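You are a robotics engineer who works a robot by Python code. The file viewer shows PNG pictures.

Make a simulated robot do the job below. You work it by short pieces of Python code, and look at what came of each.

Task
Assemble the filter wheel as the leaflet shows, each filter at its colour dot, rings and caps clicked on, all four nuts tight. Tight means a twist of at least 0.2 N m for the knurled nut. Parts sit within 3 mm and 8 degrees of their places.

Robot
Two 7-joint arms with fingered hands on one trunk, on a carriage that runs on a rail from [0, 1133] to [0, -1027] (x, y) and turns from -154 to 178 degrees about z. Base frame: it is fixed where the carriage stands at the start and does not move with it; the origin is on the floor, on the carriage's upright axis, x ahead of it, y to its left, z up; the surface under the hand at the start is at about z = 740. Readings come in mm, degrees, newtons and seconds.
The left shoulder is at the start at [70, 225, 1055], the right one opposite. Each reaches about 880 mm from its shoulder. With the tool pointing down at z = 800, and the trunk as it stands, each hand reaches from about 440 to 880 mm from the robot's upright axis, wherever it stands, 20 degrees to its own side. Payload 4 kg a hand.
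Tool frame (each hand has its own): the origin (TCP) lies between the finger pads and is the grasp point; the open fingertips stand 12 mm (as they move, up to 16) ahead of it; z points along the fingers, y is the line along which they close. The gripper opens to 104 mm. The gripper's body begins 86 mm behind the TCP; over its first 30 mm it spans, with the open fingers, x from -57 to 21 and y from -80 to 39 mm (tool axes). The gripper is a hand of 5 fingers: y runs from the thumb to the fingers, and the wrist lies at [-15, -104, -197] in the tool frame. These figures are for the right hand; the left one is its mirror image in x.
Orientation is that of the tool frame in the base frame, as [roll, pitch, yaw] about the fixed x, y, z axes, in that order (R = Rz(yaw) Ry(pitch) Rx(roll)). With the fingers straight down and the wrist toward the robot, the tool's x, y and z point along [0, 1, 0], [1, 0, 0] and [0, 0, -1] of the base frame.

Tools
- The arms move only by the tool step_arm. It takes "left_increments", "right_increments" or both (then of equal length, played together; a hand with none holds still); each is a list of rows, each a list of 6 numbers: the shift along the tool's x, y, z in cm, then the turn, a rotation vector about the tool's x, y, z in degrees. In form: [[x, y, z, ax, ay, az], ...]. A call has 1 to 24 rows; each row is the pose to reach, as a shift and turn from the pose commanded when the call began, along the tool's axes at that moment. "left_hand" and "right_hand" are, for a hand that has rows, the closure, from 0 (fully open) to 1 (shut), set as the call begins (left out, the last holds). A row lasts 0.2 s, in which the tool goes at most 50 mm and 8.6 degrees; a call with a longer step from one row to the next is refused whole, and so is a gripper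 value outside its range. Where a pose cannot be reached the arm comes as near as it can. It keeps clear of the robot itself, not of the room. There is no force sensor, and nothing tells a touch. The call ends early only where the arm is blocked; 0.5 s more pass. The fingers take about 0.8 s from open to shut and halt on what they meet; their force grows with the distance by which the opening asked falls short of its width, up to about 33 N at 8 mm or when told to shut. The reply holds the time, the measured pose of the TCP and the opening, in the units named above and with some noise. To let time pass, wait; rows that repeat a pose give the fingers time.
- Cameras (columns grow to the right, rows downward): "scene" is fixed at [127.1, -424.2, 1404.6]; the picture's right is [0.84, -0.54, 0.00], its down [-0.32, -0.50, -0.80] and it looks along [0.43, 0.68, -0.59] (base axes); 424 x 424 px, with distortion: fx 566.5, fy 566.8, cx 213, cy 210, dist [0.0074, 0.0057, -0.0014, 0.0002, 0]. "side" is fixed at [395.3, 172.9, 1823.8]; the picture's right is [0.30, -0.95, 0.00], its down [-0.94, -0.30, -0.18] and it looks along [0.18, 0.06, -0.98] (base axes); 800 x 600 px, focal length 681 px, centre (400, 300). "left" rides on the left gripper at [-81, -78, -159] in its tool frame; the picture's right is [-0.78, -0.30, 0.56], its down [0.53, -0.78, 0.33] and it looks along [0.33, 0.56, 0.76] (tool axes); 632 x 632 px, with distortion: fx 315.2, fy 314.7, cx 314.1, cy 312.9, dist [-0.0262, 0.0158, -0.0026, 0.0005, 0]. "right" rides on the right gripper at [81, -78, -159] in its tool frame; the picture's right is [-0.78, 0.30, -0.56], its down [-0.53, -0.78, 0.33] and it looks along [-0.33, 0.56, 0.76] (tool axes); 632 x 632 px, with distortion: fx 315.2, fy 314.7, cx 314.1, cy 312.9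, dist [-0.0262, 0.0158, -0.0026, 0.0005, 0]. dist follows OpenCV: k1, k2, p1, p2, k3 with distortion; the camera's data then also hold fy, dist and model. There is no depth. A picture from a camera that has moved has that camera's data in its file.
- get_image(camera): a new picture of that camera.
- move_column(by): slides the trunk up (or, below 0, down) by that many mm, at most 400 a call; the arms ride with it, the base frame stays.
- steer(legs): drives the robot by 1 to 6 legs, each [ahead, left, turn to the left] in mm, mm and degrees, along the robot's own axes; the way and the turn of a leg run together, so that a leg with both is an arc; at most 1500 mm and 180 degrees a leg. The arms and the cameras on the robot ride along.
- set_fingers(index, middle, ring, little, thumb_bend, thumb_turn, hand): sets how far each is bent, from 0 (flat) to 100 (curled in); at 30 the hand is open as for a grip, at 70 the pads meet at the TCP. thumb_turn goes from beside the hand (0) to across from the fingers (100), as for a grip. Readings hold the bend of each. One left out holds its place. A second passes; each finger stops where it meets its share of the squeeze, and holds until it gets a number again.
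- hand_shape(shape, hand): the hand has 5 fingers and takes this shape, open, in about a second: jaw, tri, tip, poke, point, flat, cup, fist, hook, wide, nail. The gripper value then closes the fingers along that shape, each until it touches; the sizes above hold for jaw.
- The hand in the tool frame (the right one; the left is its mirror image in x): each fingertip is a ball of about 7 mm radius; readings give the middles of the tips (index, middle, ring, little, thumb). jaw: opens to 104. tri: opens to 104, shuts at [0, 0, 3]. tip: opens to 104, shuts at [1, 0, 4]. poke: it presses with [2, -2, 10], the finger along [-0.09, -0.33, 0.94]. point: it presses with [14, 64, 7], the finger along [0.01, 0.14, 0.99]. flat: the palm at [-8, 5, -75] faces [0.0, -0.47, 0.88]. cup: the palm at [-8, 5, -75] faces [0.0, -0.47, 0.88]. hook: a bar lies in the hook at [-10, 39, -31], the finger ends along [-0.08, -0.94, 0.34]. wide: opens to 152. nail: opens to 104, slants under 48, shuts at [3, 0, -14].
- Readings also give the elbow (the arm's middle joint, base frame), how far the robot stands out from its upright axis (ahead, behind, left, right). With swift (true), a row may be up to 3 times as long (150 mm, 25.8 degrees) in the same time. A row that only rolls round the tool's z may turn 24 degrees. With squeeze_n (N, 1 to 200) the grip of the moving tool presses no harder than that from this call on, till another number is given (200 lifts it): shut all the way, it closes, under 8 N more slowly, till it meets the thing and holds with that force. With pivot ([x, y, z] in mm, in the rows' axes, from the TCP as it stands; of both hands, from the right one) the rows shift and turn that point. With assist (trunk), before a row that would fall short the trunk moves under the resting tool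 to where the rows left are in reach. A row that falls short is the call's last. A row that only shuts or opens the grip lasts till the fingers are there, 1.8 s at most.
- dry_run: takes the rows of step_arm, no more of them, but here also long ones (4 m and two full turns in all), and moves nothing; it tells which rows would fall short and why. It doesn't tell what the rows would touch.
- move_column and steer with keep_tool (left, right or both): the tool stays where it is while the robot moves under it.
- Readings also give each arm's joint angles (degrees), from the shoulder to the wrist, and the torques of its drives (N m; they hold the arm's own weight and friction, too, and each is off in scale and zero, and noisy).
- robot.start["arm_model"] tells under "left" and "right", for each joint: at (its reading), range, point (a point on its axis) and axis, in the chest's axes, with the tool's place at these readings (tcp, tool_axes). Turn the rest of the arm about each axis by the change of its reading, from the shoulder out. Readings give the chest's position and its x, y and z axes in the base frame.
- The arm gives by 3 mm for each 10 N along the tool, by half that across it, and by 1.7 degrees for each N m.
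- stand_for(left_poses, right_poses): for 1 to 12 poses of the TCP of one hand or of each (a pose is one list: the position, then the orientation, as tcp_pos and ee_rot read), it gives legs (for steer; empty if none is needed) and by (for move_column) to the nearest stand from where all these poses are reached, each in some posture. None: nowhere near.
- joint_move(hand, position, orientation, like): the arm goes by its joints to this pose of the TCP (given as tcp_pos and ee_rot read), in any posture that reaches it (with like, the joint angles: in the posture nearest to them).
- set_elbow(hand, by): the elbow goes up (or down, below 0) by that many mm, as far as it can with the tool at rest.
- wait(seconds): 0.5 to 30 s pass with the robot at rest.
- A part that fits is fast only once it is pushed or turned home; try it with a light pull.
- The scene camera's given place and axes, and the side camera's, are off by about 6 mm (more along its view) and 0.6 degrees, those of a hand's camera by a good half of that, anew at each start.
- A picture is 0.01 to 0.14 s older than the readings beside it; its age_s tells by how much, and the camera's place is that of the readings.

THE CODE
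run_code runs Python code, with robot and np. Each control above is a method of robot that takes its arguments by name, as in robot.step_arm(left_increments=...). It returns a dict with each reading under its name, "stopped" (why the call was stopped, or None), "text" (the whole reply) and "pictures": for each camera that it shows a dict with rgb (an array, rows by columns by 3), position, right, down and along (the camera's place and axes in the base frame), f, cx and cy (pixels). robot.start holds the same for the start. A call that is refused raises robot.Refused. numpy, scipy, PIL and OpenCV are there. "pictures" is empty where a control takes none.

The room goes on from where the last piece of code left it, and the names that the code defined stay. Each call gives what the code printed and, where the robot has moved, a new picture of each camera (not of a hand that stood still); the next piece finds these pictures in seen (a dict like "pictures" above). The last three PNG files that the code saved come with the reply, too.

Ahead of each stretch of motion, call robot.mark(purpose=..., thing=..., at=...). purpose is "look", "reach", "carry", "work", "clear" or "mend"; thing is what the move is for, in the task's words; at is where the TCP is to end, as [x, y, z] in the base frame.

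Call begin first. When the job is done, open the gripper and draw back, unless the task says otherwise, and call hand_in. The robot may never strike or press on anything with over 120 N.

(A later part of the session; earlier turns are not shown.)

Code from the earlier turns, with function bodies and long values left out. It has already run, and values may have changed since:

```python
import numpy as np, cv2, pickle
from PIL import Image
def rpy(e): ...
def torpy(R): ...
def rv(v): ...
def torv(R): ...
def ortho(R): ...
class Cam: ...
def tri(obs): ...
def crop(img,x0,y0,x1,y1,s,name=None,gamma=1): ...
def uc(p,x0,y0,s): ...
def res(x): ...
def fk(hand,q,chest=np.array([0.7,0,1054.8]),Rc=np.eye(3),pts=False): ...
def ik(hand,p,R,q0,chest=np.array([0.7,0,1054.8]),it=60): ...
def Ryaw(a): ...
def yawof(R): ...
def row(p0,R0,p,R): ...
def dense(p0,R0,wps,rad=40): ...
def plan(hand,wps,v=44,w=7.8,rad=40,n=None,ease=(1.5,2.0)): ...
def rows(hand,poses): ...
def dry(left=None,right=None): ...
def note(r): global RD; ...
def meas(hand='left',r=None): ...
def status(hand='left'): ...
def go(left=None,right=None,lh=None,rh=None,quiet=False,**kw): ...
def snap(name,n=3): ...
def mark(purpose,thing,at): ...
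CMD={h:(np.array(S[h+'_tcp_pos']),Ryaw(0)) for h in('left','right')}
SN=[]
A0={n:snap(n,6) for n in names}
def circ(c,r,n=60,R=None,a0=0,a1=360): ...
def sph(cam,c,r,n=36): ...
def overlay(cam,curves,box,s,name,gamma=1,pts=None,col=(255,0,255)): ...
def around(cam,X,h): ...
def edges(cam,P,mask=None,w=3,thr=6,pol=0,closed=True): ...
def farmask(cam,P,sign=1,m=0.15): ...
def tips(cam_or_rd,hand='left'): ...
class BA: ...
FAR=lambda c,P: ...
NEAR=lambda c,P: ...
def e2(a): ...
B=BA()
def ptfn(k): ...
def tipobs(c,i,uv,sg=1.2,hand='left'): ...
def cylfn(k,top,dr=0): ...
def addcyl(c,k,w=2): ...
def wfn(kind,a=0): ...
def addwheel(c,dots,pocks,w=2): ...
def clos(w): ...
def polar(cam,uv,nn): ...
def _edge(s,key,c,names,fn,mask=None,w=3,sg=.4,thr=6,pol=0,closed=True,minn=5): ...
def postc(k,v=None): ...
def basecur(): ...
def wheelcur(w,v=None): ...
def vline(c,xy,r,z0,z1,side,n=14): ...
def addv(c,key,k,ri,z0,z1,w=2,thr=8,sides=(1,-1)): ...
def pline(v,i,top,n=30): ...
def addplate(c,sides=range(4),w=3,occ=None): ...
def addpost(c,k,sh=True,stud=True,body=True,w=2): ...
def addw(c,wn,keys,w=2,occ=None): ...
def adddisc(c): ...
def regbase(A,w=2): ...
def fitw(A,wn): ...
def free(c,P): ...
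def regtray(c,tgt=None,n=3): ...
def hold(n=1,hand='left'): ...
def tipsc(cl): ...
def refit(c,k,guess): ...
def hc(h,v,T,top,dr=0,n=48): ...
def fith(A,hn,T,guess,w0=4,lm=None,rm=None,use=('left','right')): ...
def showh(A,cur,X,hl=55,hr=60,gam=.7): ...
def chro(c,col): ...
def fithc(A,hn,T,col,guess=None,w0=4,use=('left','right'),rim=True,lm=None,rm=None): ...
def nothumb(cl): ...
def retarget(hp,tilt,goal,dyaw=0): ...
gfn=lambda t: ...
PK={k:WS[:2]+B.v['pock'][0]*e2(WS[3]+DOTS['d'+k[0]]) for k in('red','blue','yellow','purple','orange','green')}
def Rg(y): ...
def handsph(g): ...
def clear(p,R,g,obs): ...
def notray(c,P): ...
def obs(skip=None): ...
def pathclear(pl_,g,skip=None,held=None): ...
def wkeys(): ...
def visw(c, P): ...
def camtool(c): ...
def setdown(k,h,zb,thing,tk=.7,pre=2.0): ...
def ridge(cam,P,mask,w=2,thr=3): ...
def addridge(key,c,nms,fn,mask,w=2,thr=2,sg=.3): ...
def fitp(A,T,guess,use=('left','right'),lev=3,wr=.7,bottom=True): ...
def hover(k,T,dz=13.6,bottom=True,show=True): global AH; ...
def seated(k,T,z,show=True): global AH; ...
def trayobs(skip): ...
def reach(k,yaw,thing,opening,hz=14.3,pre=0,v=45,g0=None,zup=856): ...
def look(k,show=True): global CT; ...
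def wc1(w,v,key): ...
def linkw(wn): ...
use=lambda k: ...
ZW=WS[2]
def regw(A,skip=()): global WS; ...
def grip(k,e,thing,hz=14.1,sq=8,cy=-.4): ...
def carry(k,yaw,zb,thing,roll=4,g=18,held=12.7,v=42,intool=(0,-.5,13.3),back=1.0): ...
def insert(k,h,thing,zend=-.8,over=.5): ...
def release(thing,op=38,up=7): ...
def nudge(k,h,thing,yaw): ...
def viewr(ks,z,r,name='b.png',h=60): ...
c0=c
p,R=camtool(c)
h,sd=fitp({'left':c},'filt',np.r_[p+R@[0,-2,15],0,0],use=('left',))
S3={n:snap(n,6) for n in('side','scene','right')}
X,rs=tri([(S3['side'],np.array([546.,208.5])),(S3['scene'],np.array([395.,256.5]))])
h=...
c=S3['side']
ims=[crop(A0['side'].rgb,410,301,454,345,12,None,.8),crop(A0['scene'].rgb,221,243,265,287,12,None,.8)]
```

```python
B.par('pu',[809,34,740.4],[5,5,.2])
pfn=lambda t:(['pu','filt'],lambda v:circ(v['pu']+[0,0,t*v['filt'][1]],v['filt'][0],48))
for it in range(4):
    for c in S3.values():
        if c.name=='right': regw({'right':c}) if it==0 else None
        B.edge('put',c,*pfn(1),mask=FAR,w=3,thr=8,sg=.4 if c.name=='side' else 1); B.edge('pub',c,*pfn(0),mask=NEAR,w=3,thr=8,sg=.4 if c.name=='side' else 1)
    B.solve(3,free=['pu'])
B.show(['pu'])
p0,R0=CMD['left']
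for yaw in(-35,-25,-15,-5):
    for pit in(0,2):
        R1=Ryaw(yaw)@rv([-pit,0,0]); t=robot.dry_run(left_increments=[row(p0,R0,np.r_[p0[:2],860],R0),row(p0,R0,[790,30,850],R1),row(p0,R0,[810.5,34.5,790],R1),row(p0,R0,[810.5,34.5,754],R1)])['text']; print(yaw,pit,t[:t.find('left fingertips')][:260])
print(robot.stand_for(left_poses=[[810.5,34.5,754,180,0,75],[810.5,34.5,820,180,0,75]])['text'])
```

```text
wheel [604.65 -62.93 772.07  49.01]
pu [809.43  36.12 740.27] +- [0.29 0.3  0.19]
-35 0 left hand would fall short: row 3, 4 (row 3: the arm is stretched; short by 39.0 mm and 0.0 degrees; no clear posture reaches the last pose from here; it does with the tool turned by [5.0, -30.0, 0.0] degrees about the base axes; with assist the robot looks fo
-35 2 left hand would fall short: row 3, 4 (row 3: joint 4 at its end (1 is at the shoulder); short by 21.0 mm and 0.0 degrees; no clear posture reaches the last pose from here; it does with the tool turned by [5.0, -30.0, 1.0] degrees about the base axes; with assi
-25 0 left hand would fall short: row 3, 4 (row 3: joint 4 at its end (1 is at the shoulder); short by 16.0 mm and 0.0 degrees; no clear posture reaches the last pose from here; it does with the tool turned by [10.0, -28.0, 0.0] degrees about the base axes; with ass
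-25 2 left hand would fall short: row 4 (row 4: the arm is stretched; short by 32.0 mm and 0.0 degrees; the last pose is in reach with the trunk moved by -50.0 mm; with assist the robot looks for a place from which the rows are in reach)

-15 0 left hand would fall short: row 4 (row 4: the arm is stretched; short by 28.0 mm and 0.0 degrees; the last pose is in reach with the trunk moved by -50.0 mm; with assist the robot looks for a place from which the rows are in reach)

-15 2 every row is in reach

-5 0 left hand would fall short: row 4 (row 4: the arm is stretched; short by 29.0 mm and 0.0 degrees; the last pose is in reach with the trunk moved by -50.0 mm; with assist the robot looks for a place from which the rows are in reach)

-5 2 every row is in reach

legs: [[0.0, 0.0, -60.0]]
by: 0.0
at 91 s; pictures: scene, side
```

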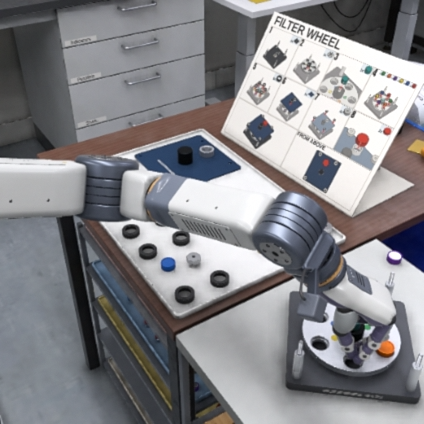

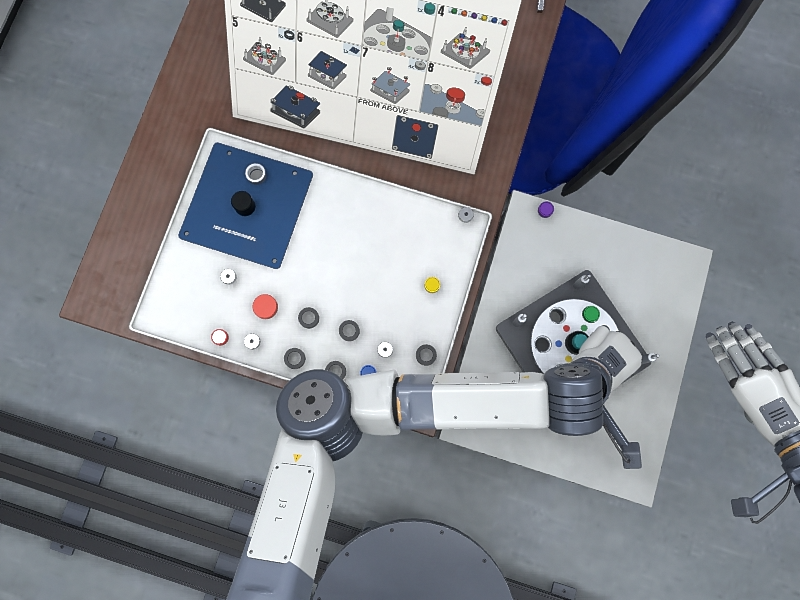

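```python
p0,R0=CMD['left']; tgt=np.array([780,28,835.])
pl_=plan('left',[(np.r_[p0[:2],862],Ryaw(-33)),([730,5,866],Ryaw(-18)),(tgt,Ryaw(-14))],v=42,rad=[28,30])
print(pathclear(pl_,28),dry(pl_)[:60]); assert 'short' not in dry(pl_)
mark('mend','purple filter',[809.4,36,754])
r=go(pl_,lh=clos(42)); before={h:meas(h) for h in CMD}
r=note(robot.steer(legs=[[0,-60,-8]],keep_tool='both')); print(r['text'])
for h in CMD: p,R=meas(h); print(h,p-before[h][0],torv(R@before[h][1].T))
```

```text
(np.float64(8.1), 'orange') every row is in reach
left fingertips at the last pose, as n
left t 93.6 cmd [780.  28. 835.] yaw -14.0 meas-cmd [-0.2 -2.6  1.1] rot [-0.07  0.12 -0.  ] w 41.7 stopped None
time_s: 95.5
left_tcp_pos: [779.8, 30.0, 837.2]
left_ee_rot: [-179.8, -0.2, 76.2]
left_gripper_width: 41.7
left_shape: tri
left_bend: [53.0, 54.0, 95.0, 96.0, 53.0, 100.0]
left_fingertips: [[-9.0, 27.8, 3.8], [8.3, 27.9, 4.0], [25.0, -6.8, -55.4], [36.3, -9.2, -61.8], [0.4, -28.4, 2.9]]
left_joint angles: [73.4, 25.3, -59.4, 61.1, 50.2, -68.3, 24.4]
left_joint torques: [21.2, 0.1, 5.55, 2.52, -0.24, 0.86, -0.02]
left_elbow: [419.8, 241.6, 975.0]
right_tcp_pos: [636.1, -279.3, 815.5]
right_ee_rot: [152.6, 24.7, 136.4]
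right_gripper_width: 103.8
right_shape: jaw
right_bend: [30.0, 30.0, 30.0, 30.0, 30.0, 97.0]
right_fingertips: [[5.6, 57.4, 3.2], [-10.9, 58.8, 4.0], [-28.2, 59.0, -0.4], [-42.3, 57.2, -19.4], [0.4, -58.5, 1.6]]
right_joint angles: [84.8, 50.4, -103.1, 96.9, -128.7, 7.9, -172.2]
right_joint torques: [15.87, 1.62, 8.13, 0.81, -0.08, -0.78, 0.1]
right_elbow: [231.8, -567.2, 1028.2]
trunk travel left (down, up): [-551.0, 389.0]
robot x, y, heading: [-0.2, -55.7, -8.0]
stands out: [825.0, 318.0, 1414.0, 1197.0]
chest position: [0.3, -55.9, 1056.8]
chest axes: [[0.9905, -0.1372, 0.0003], [0.1372, 0.9905, -0.0006], [-0.0002, 0.0006, 1.0]]
left [0.  4.6 1.1] [0.32 0.03 0.2 ]
right [ 1.6  5.  -0.8] [-0.   -0.14  0.14]
at 96 s; pictures: scene, right, left, side
```

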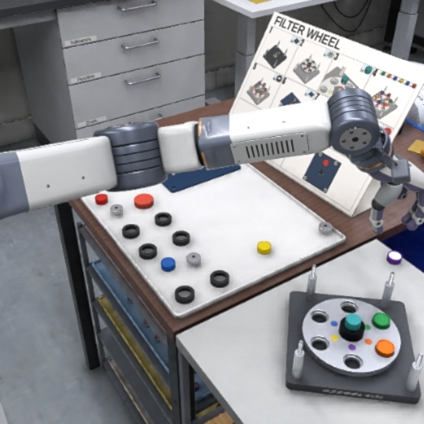

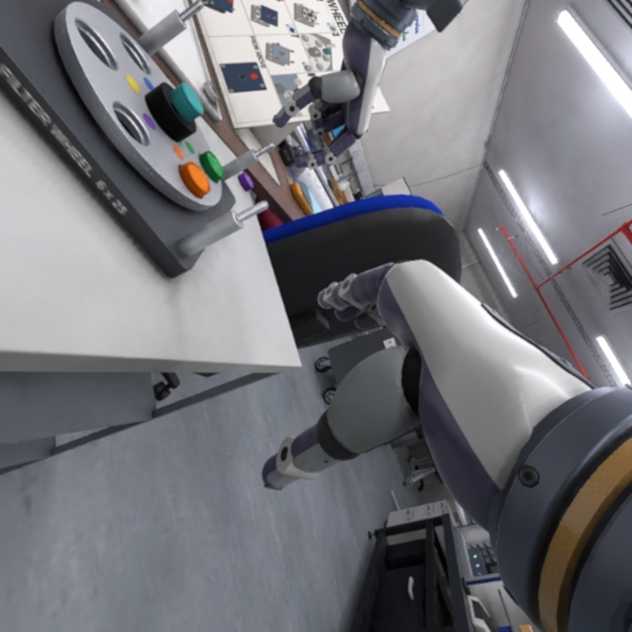

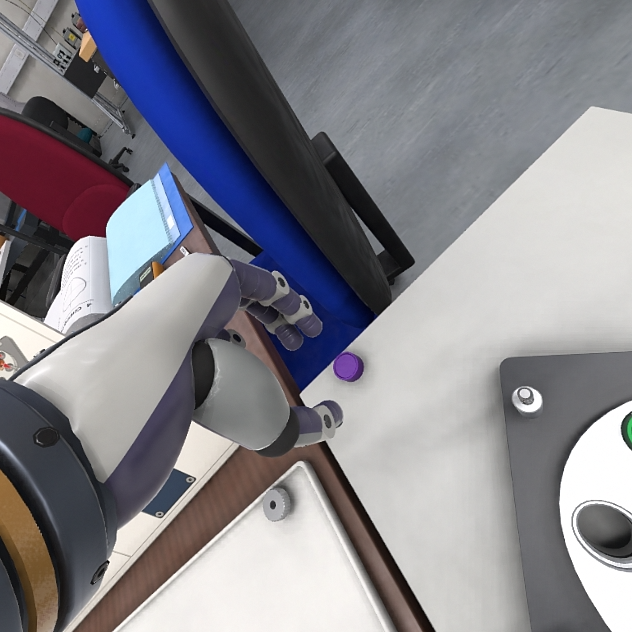

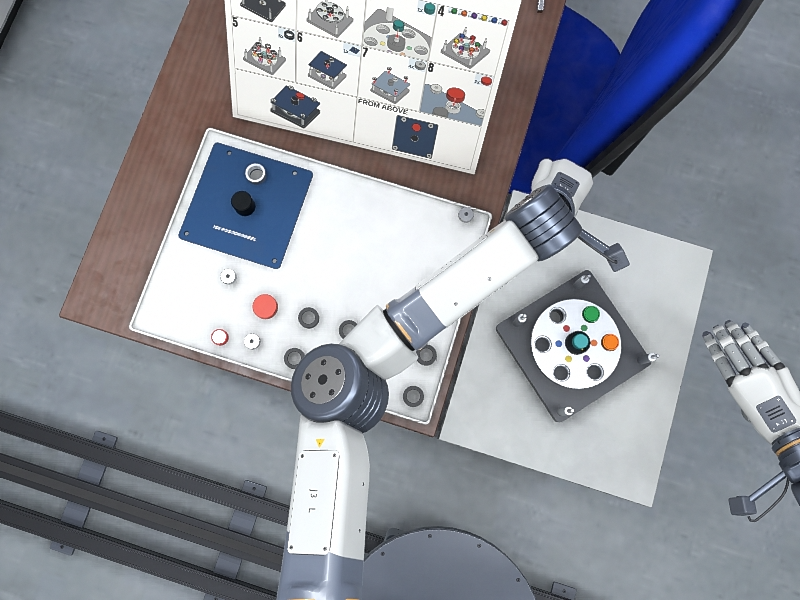

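```python
for h in CMD: CMD[h]=(CMD[h][0]+np.array([1,4.6,0]),rv([0,0,.17])@CMD[h][1])
A={n:snap(n,4) for n in('left','right')}; regw(A)
c=A['left']
for it in range(3):
    B.edge('put',c,*pfn(1),mask=FAR,w=3,thr=8); B.edge('pub',c,*pfn(0),mask=NEAR,w=3,thr=8); addcyl(c,'nC')
    B.solve(3,free=['pu','c%d'%c.id])
B.show(['pu']+['c%d'%q.id for q in A.values()]); p,R=camtool(c); print(p-CMD['left'][0],torv(R@CMD['left'][1].T))
B.setc(c); overlay(c,[],(320,340,380,395),12,'a.png',.7);
```

```text
wheel [604.66 -63.01 772.07  48.66]
pu [809.58  36.   740.26] +- [0.19 0.16 0.18]
c94 [-1.9   0.96  1.37  0.09  0.07 -0.11] +- [0.3  0.33 0.2  0.07 0.07 0.06]
c95 [ 0.07  0.15 -0.04 -0.09  0.02  0.06] +- [0.32 0.25 0.33 0.07 0.06 0.05]
[-1.46 -1.72  1.26] [0.1  0.09 0.05]
at 96 s; pictures: a.png
```

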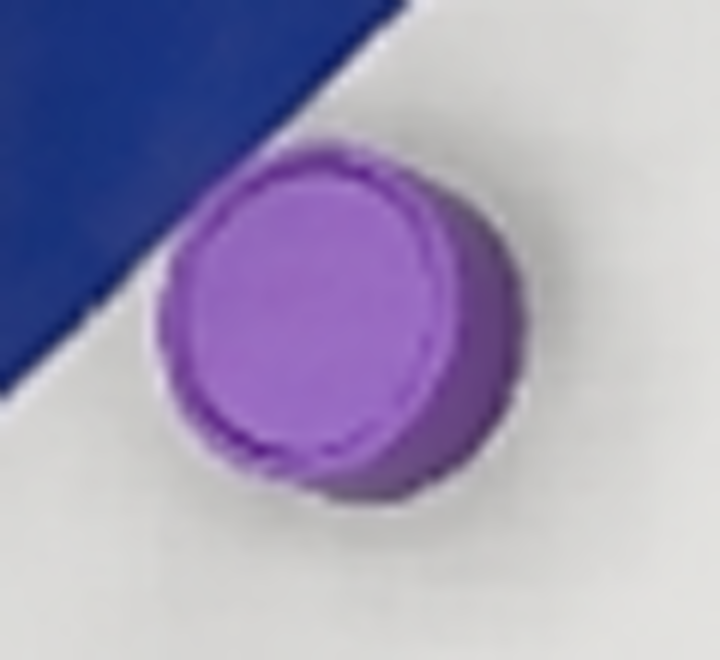

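```python
p0,R0=CMD['left']; off=np.array([-1.3,-1,.8]); tgt=B.v['pu']+[0,0,22]-off
pl_=plan('left',[(np.r_[tgt[:2],795],R0),(tgt,R0)],v=26,rad=25,ease=(1.5,3)); t=dry(pl_+[(tgt-[0,0,10],R0)]); assert 'short' not in t
r=go(pl_)
def lookpu():
    c=snap('left'); B.par('c%d'%c.id,np.zeros(6),[1,1,1,.1,.1,.1])
    for it in range(4):
        w=5 if it<2 else 2
        B.edge('put',c,*pfn(1),mask=FAR,w=w,thr=8); B.edge('pub',c,*pfn(0),mask=NEAR,w=w,thr=8)
        B.edge('nCtop',c,*cylfn('nC',1),mask=lambda c,P:FAR(c,P)&free(c,P),w=w,thr=10); addplate(c,[0,3],w,occ=free)
        addridge('pug',c,['pu','groove'],lambda v:circ(v['pu']+[0,0,v['groove'][1]],v['groove'][0],48),lambda c,P:np.ones(len(P),bool),w=2) if it>1 else None
        B.solve(3,free=['c%d'%c.id],keys=lambda k:k[0]==c.id)
    p,R=camtool(c); e=R.T@(B.v['pu']-p); print(B.v['c%d'%c.id],B.sd['c%d'%c.id],'true-cmd',p-CMD['left'][0],'in tool',e); B.setc(c)
    overlay(c,[pfn(t)[1](B.v) for t in(0,1)]+[sph(c,t,7) for t in tipsc(c)[[0,1,4]]],(250,290,390,450),5,'a.png',.8); return e
e=lookpu()
```

```text
left t 97.1 cmd [810.88  37.   761.46] yaw -13.8 meas-cmd [-2.98 -3.2   1.64] rot [ 0.24  0.15 -0.07] w 41.7 stopped None
[-0.3   0.66  0.74  0.04  0.01 -0.03] [0.34 0.28 0.3  0.09 0.09 0.05] true-cmd [-2.31 -3.1   0.72] in tool [ 2.24  0.53 21.92]
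at 97 s; pictures: scene, left, side, a.png
```

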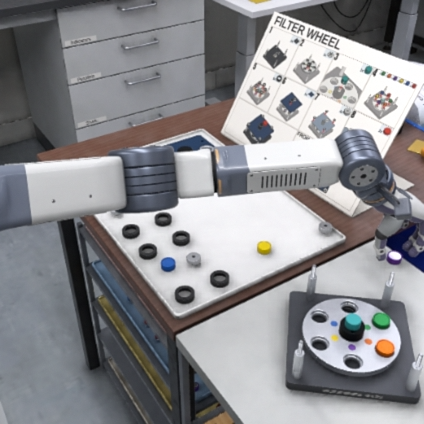

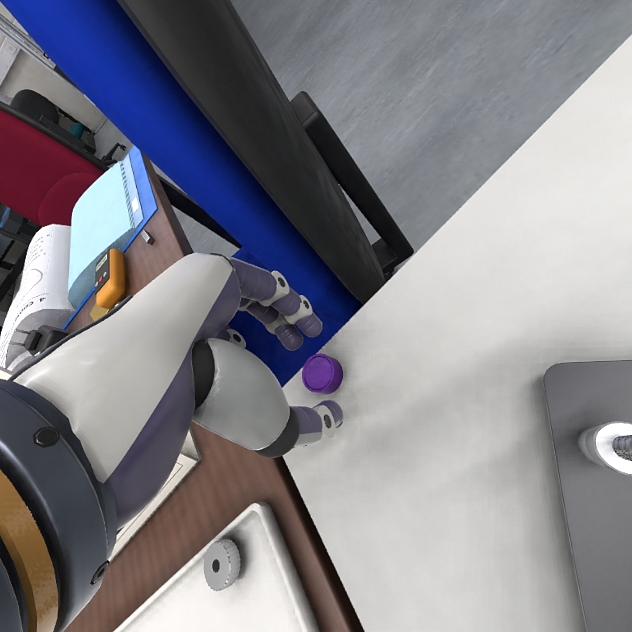

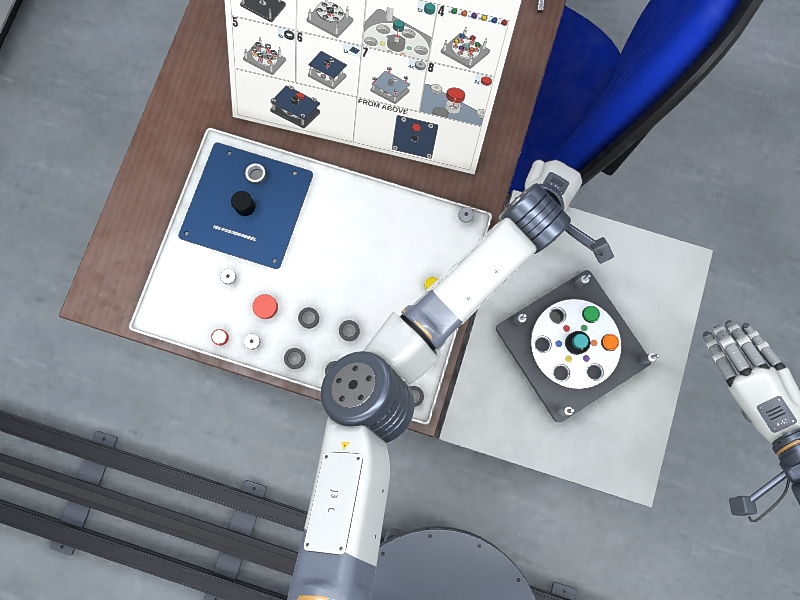

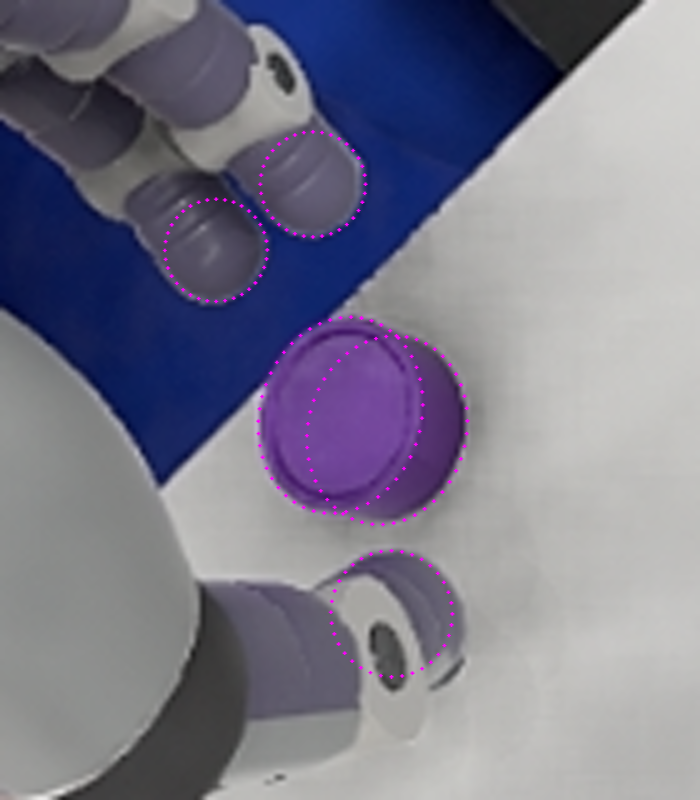

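```python
p0,R0=CMD['left']; d=R0@(e-np.array([0,-.6,13.7])); print(d); assert np.abs(d[:2]).max()<4
r=go([(p0+d*[1,1,.5],R0),(p0+d,R0)]); e=lookpu()
```

```text
[ 1.63  1.91 -8.22]
left t 98.0 cmd [812.51  38.91 753.25] yaw -13.8 meas-cmd [-3.21 -2.21  1.65] rot [ 0.24  0.15 -0.07] w 41.7 stopped None
[ 1.29  0.92  0.8   0.02  0.06 -0.1 ] [0.32 0.27 0.29 0.08 0.09 0.04] true-cmd [-2.09 -2.53  0.95] in tool [-0.62 -0.72 13.93]
at 98 s; pictures: scene, left, side, a.png
```

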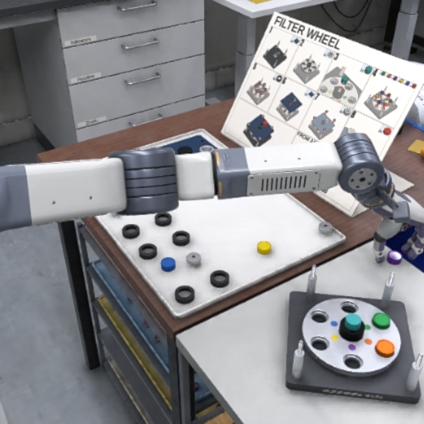

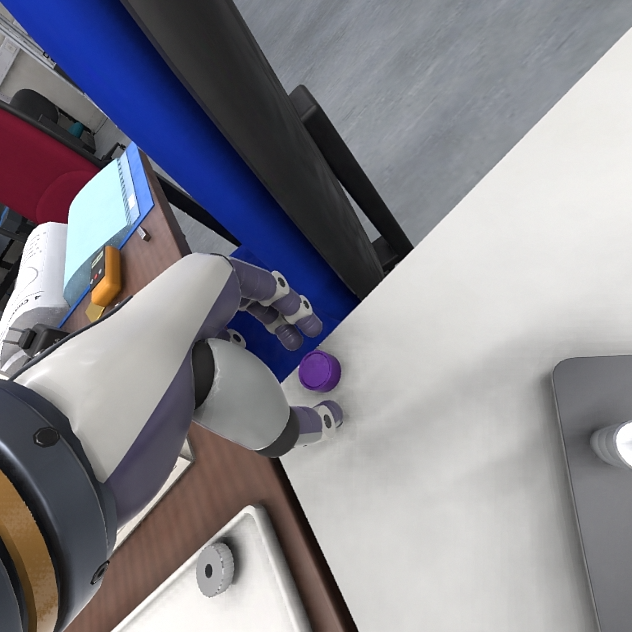

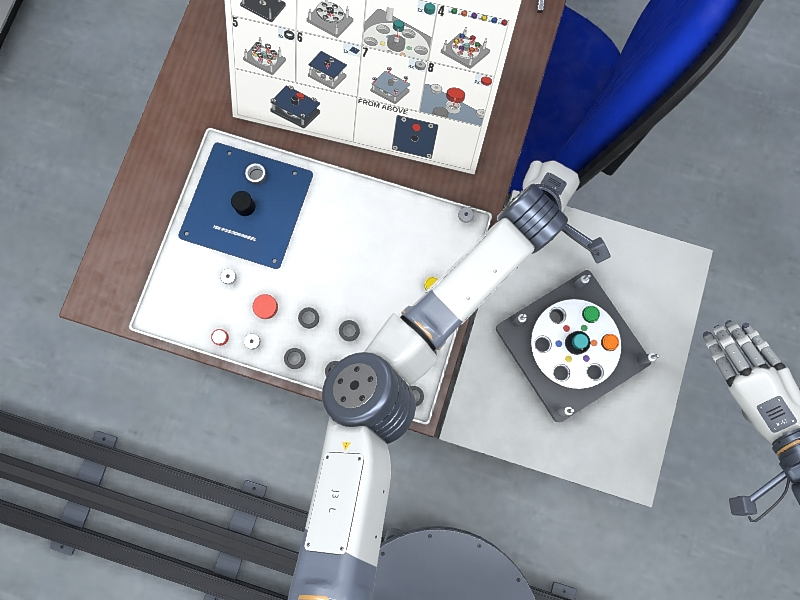

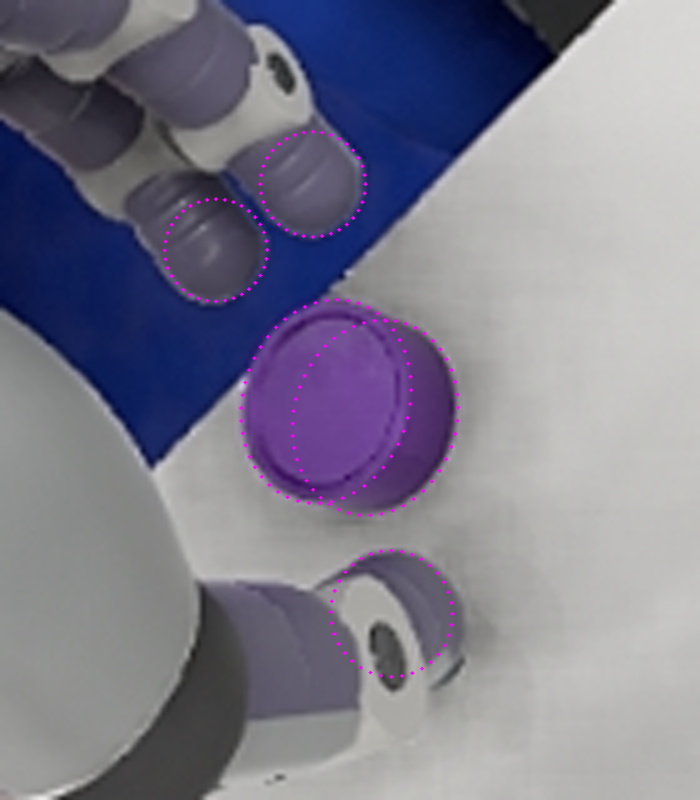

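```python
p0,R0=CMD['left']
r=go([(p0+R0@[-.4,0,.4],R0)]*2,lh=1,squeeze_n=8); print(RD['left_fingertips'])
c=snap('left'); B.camp(c); p,R=camtool(c); B.setc(c)
h,sd=fitp({'left':c},'filt',np.r_[p+R@[0,-.7,13.2],0,0],use=('left',)); print(R.T@(h[:3]-p),h[3:],sd)
Lq=[q for q in SN if q.name=='left']
Image.fromarray(np.hstack([crop(q.rgb,280,330,355,420,7,None,.7) for q in(SN[71] if SN[71].name=='left' else SN[70],c0,c)])).save('a.png')
```

```text
left t 99.9 cmd [812.41  38.52 752.85] yaw -13.8 meas-cmd [-0.81 -3.42  1.85] rot [0.34 0.12 0.03] w 18.2 stopped None
[[-8.5, 12.9, 3.6], [8.3, 12.7, 3.9], [25.0, -7.1, -62.3], [37.2, -7.9, -68.7], [-0.5, -19.9, 2.7]]
[ 0.21 -1.98 13.88] [ 0.65 -2.87] [0.4  0.27 0.59 0.7  0.89]
at 100 s; pictures: scene, left, side, a.png
```

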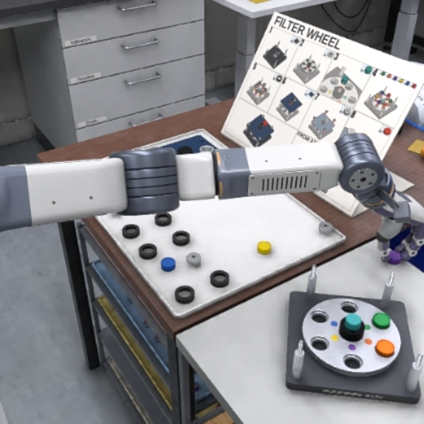

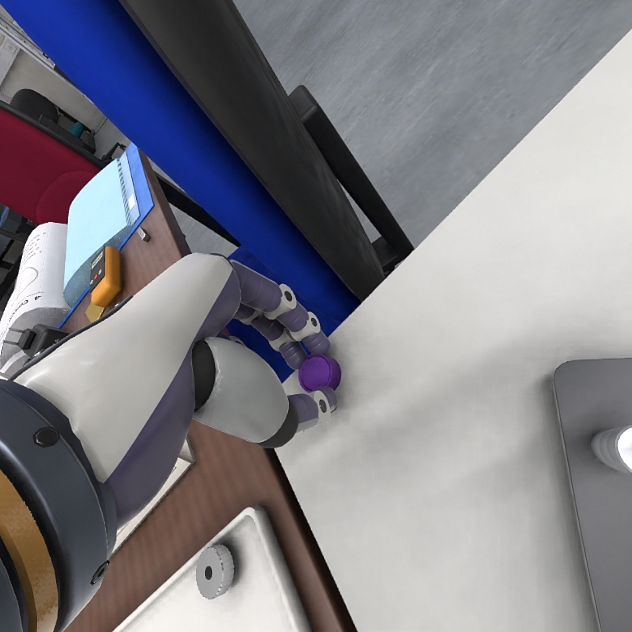

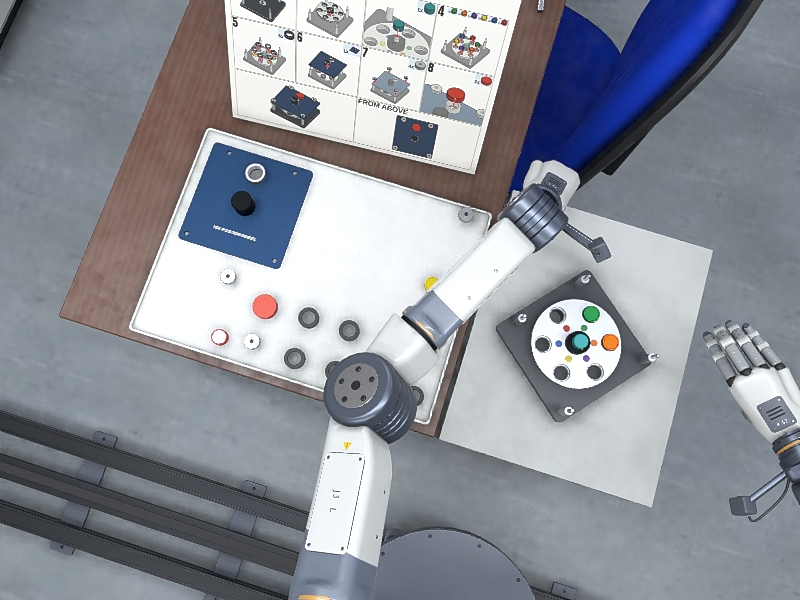

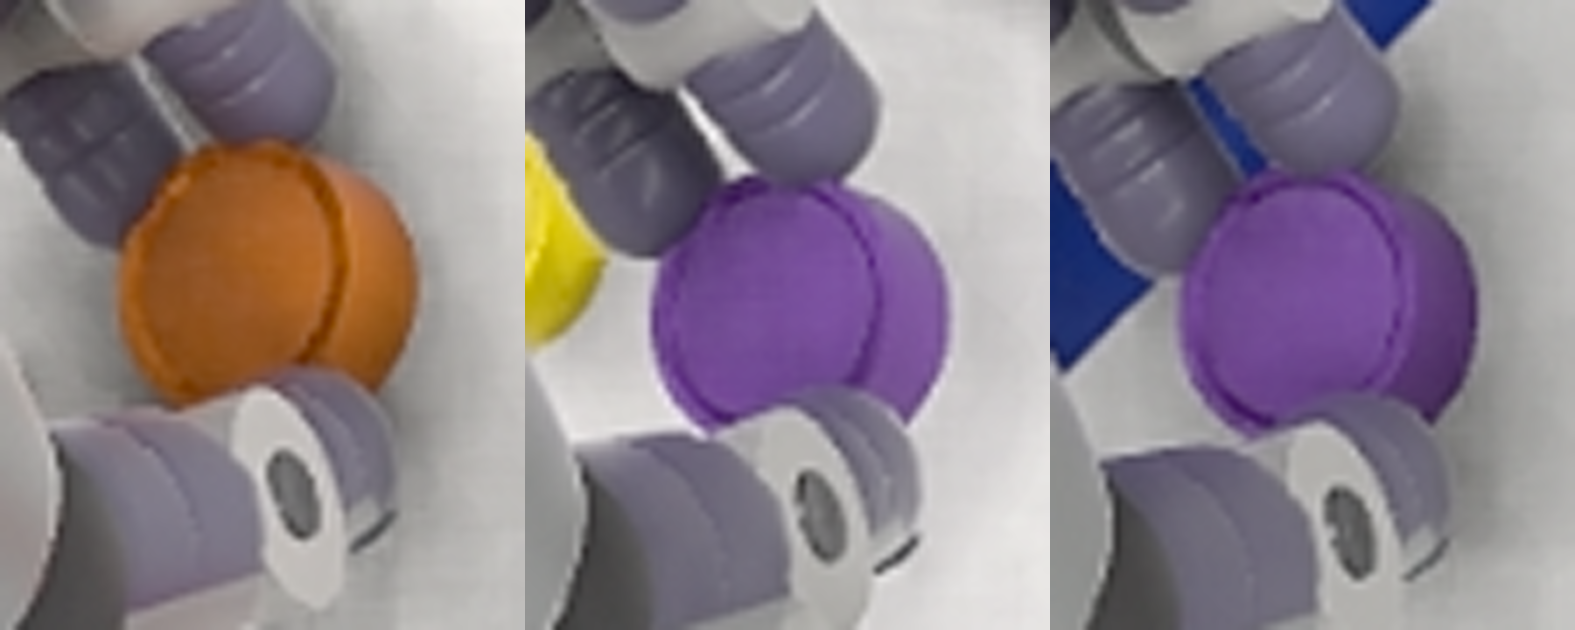

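```python
def regfar(c):
    B.par('c%d'%c.id,np.zeros(6),[1,1,1,.1,.1,.1])
    for it in range(4):
        w=5 if it<2 else 2
        B.edge('nCtop',c,*cylfn('nC',1),mask=lambda c,P:FAR(c,P)&free(c,P),w=w,thr=10); addplate(c,[0,3],w,occ=free); addpost(c,'p2',body=False,w=w)
        B.solve(3,free=['c%d'%c.id],keys=lambda k:k[0]==c.id and k[1][0]!='h')
    return camtool(c)
p,R=regfar(c); print('tool',p,B.sd['c%d'%c.id])
p0,R0=CMD['left']; mark('carry','purple filter',np.r_[PK['purple'],790])
r=go([(p0+[0,0,2.5],R0),(p0+[-4,0,5],R0),(p0+[-14,0,6],R0),(p0+[-26,0,6],R0),(p0+[-32,0,6],R0)]); print(RD['left_fingertips'])
c1=c; c=snap('left'); p,R=regfar(c); B.setc(c)
h,sd=fitp({'left':c},'filt',np.r_[p+R@[0,-1.5,13.2],0,0],use=('left',)); print(R.T@(h[:3]-p),h[3:],sd)
Image.fromarray(np.hstack([crop(q.rgb,280,330,355,420,7,None,.7) for q in(SN[72],c1,c)])).save('a.png')
```

```text
tool [811.08  35.62 754.26] [0.37 0.17 0.21 0.07 0.09 0.08]
left t 101.4 cmd [780.41  38.52 758.85] yaw -13.8 meas-cmd [-3.81 -2.02  1.05] rot [0.32 0.03 0.03] w 18.1 stopped None
[[-8.5, 12.9, 3.6], [8.3, 12.7, 3.9], [24.7, -5.0, -65.3], [37.2, -6.0, -69.7], [-0.5, -19.9, 2.7]]
[ 0.07 -1.7  13.67] [ 0.26 -3.83] [0.41 0.28 0.61 0.71 0.92]
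at 101 s; pictures: scene, left, side, a.png
```

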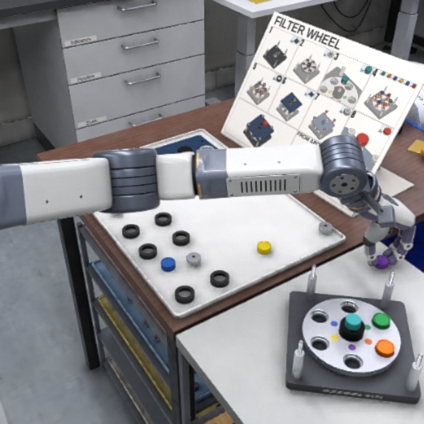

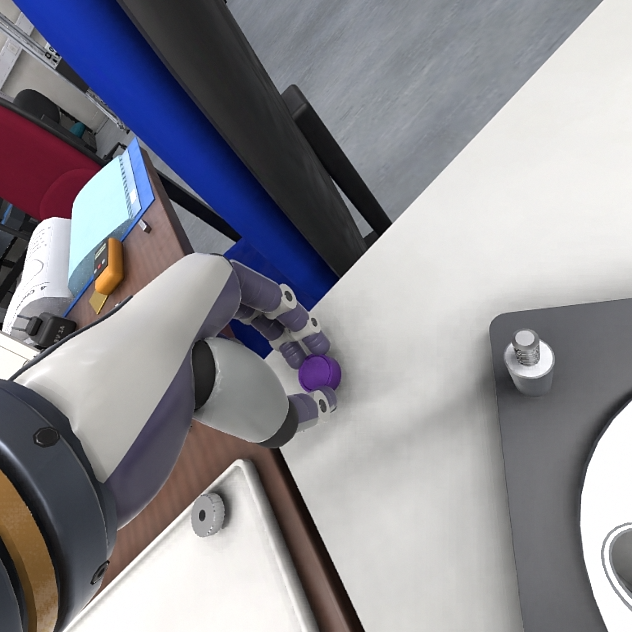

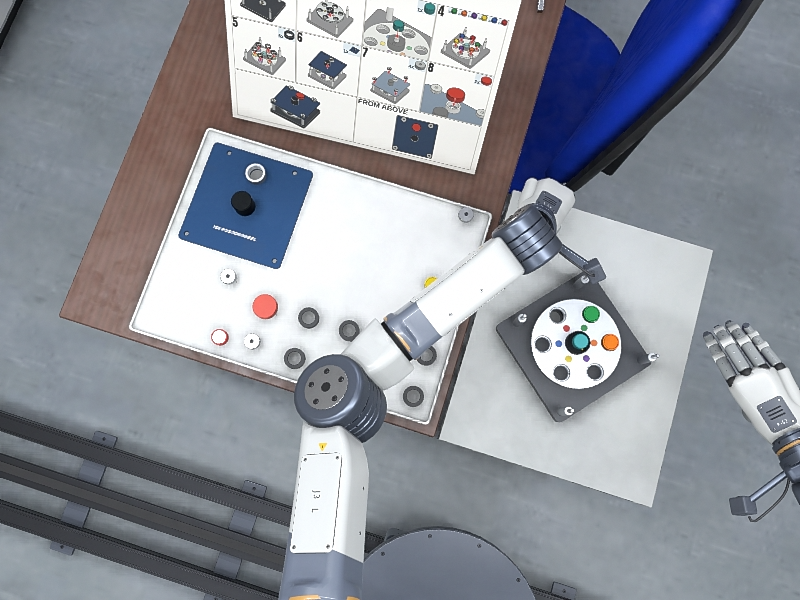

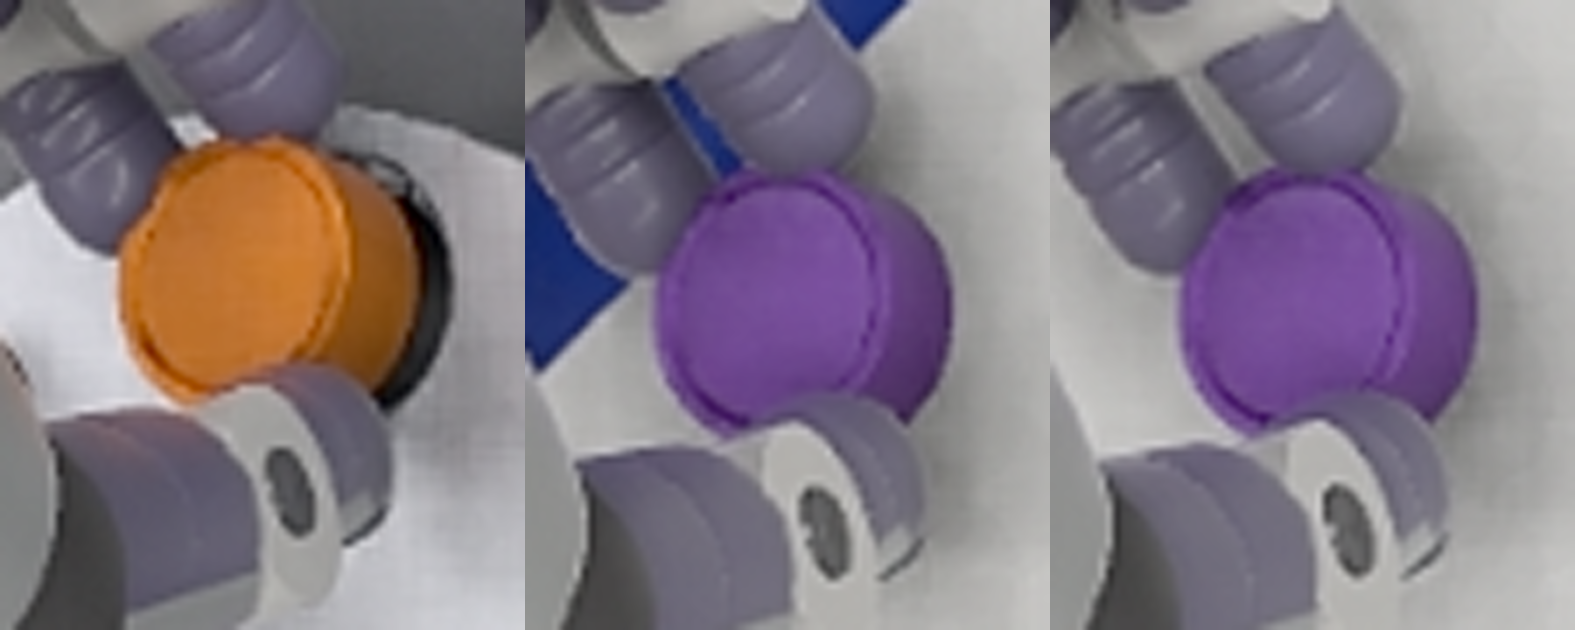

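```python
BOFF=np.array([-2.0,-2.0,.3])
p0,R0=CMD['left']; k='purple'; R1=Ryaw(-30); tgt=np.r_[PK[k],ZW+4]-R1@np.array([.1,-1.6,13.5])-BOFF
pl_=plan('left',[([765,28,850],R0),([690,-22,858],Ryaw(-20)),(np.r_[tgt[:2],860],R1),(tgt,R1)],v=28,rad=[35,40,28],ease=(3,3))
cl=pathclear(pl_,18,k,12.7); t=dry(pl_); print(len(pl_),cl); assert 'short' not in t and cl[0]>2
mark('carry','purple filter',tgt); r=go(pl_); h=hover('purple','filt',13.5)
```

```text
17 (np.float64(12.4), 'orange')
left t 105.1 cmd [ 573.71 -100.87  789.28] yaw -30.0 meas-cmd [ 0.29 -3.93  3.52] rot [ 0.2   0.35 -0.2 ] w 18.1 stopped None
wheel [604.62 -63.23 772.06  49.05]
tool [ 572.5  -104.16  792.51] [-1.2  -3.29  3.24]
held [ 571.29 -103.5   778.36   -2.65   -2.91] +- [0.17 0.13 0.13 0.6  0.7 ] off pocket [ 0.69 -1.06] in tool [-0.05 -1.28 14.16]
at 105 s; pictures: scene, left, side, a.png
```

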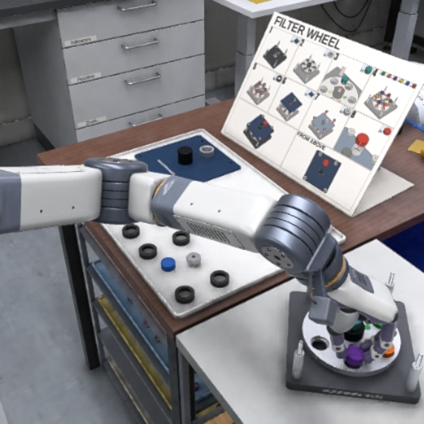

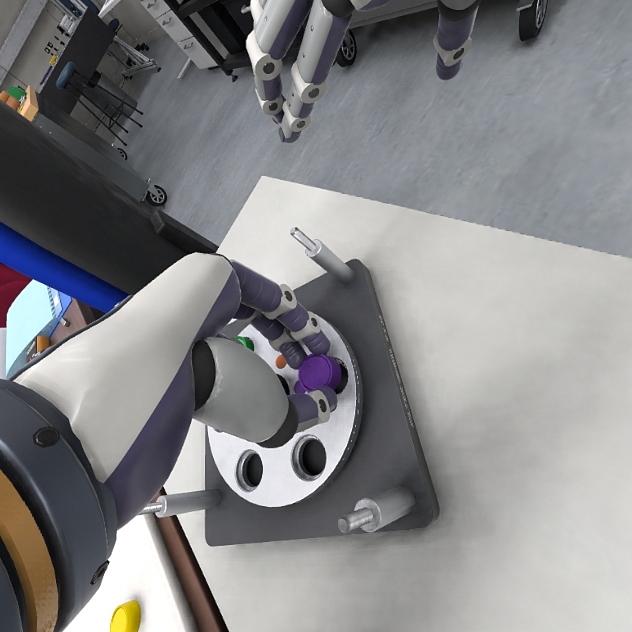

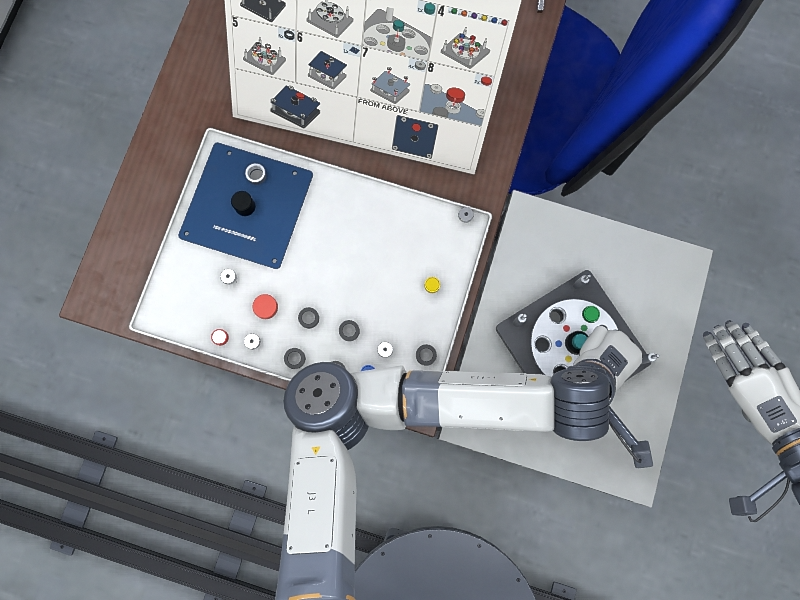

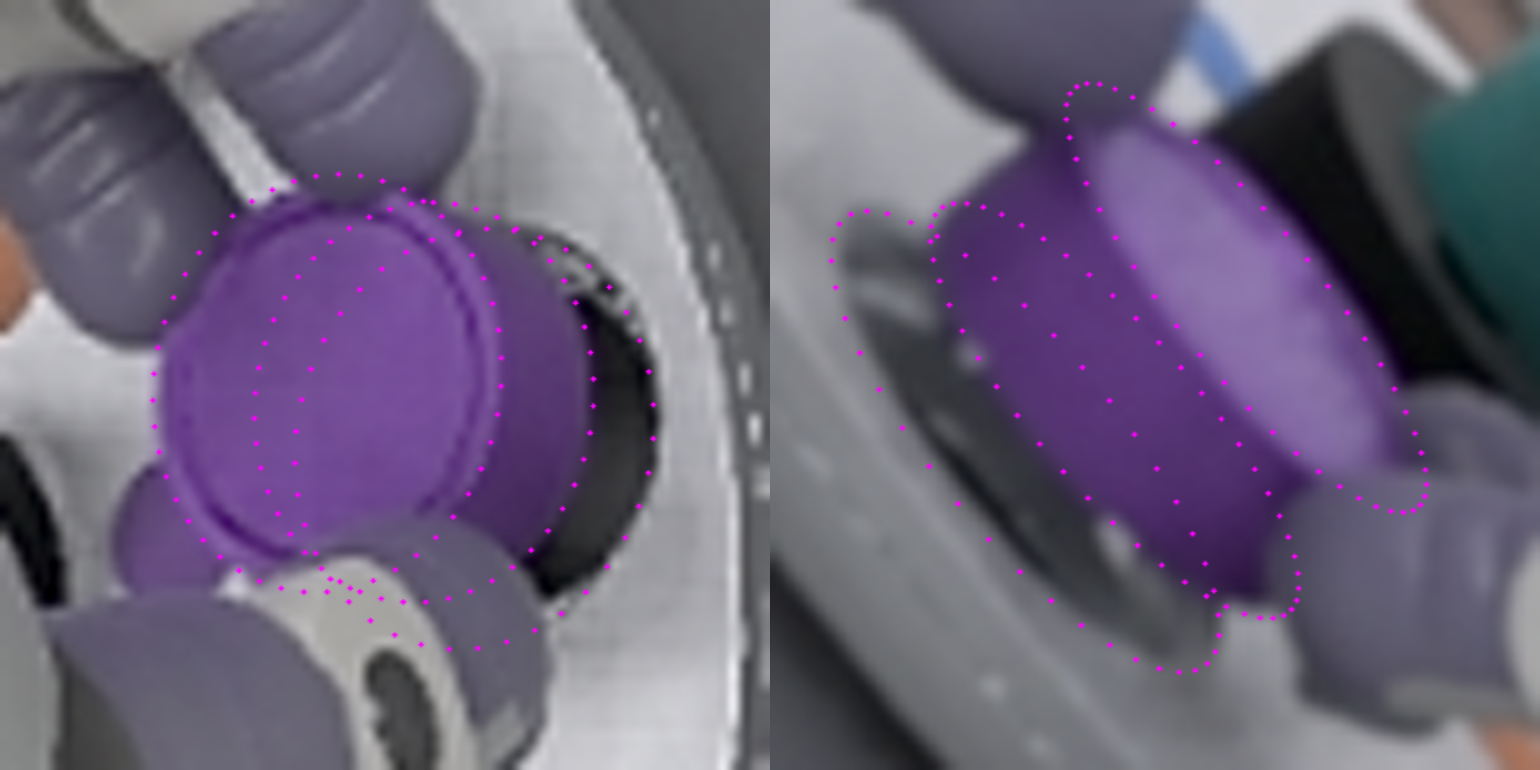

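```python
CMD['left']=(CMD['left'][0]+np.array([0,-2.5,2.2]),rv([.25,.15,.05])@CMD['left'][1])
def lowdir(h): n=np.array([h[4],-h[3]]); return n/np.linalg.norm(n)
def stepto(k,h,pts,thing=None):
    u=lowdir(h); p0,R0=CMD['left']; assert np.linalg.norm(h[:2]-PK[k])<5 and -3<h[2]-ZW<9
    W=[(p0+np.r_[PK[k]+s*u,ZW+z]-h[:3],R0) for s,z in pts]
    if thing: mark('carry',thing,W[-1][0])
    return go(W)
r=stepto('purple',h,[(-.7,3),(-.7,1),(-.7,-.2)],'purple filter'); h=hover('purple','filt',14,bottom=False); print('bottom vs wheel %.2f'%(h[2]-ZW))
```

```text
left t 105.9 cmd [ 573.54 -102.78  784.99] yaw -29.9 meas-cmd [-1.14  0.18  0.61] rot [-0.14  0.25 -0.25] w 17.5 stopped None
wheel [604.29 -63.52 772.07  48.79]
tool [ 571.77 -102.97  786.26] [-1.77 -0.18  1.26]
held [ 569.82 -102.25  772.31   -1.51   -1.15] +- [0.21 0.15 0.18 0.67 0.69] off pocket [-0.27  0.33] in tool [-0.31 -1.94 13.96]
bottom vs wheel 0.24
at 106 s; pictures: scene, left, side, a.png
```

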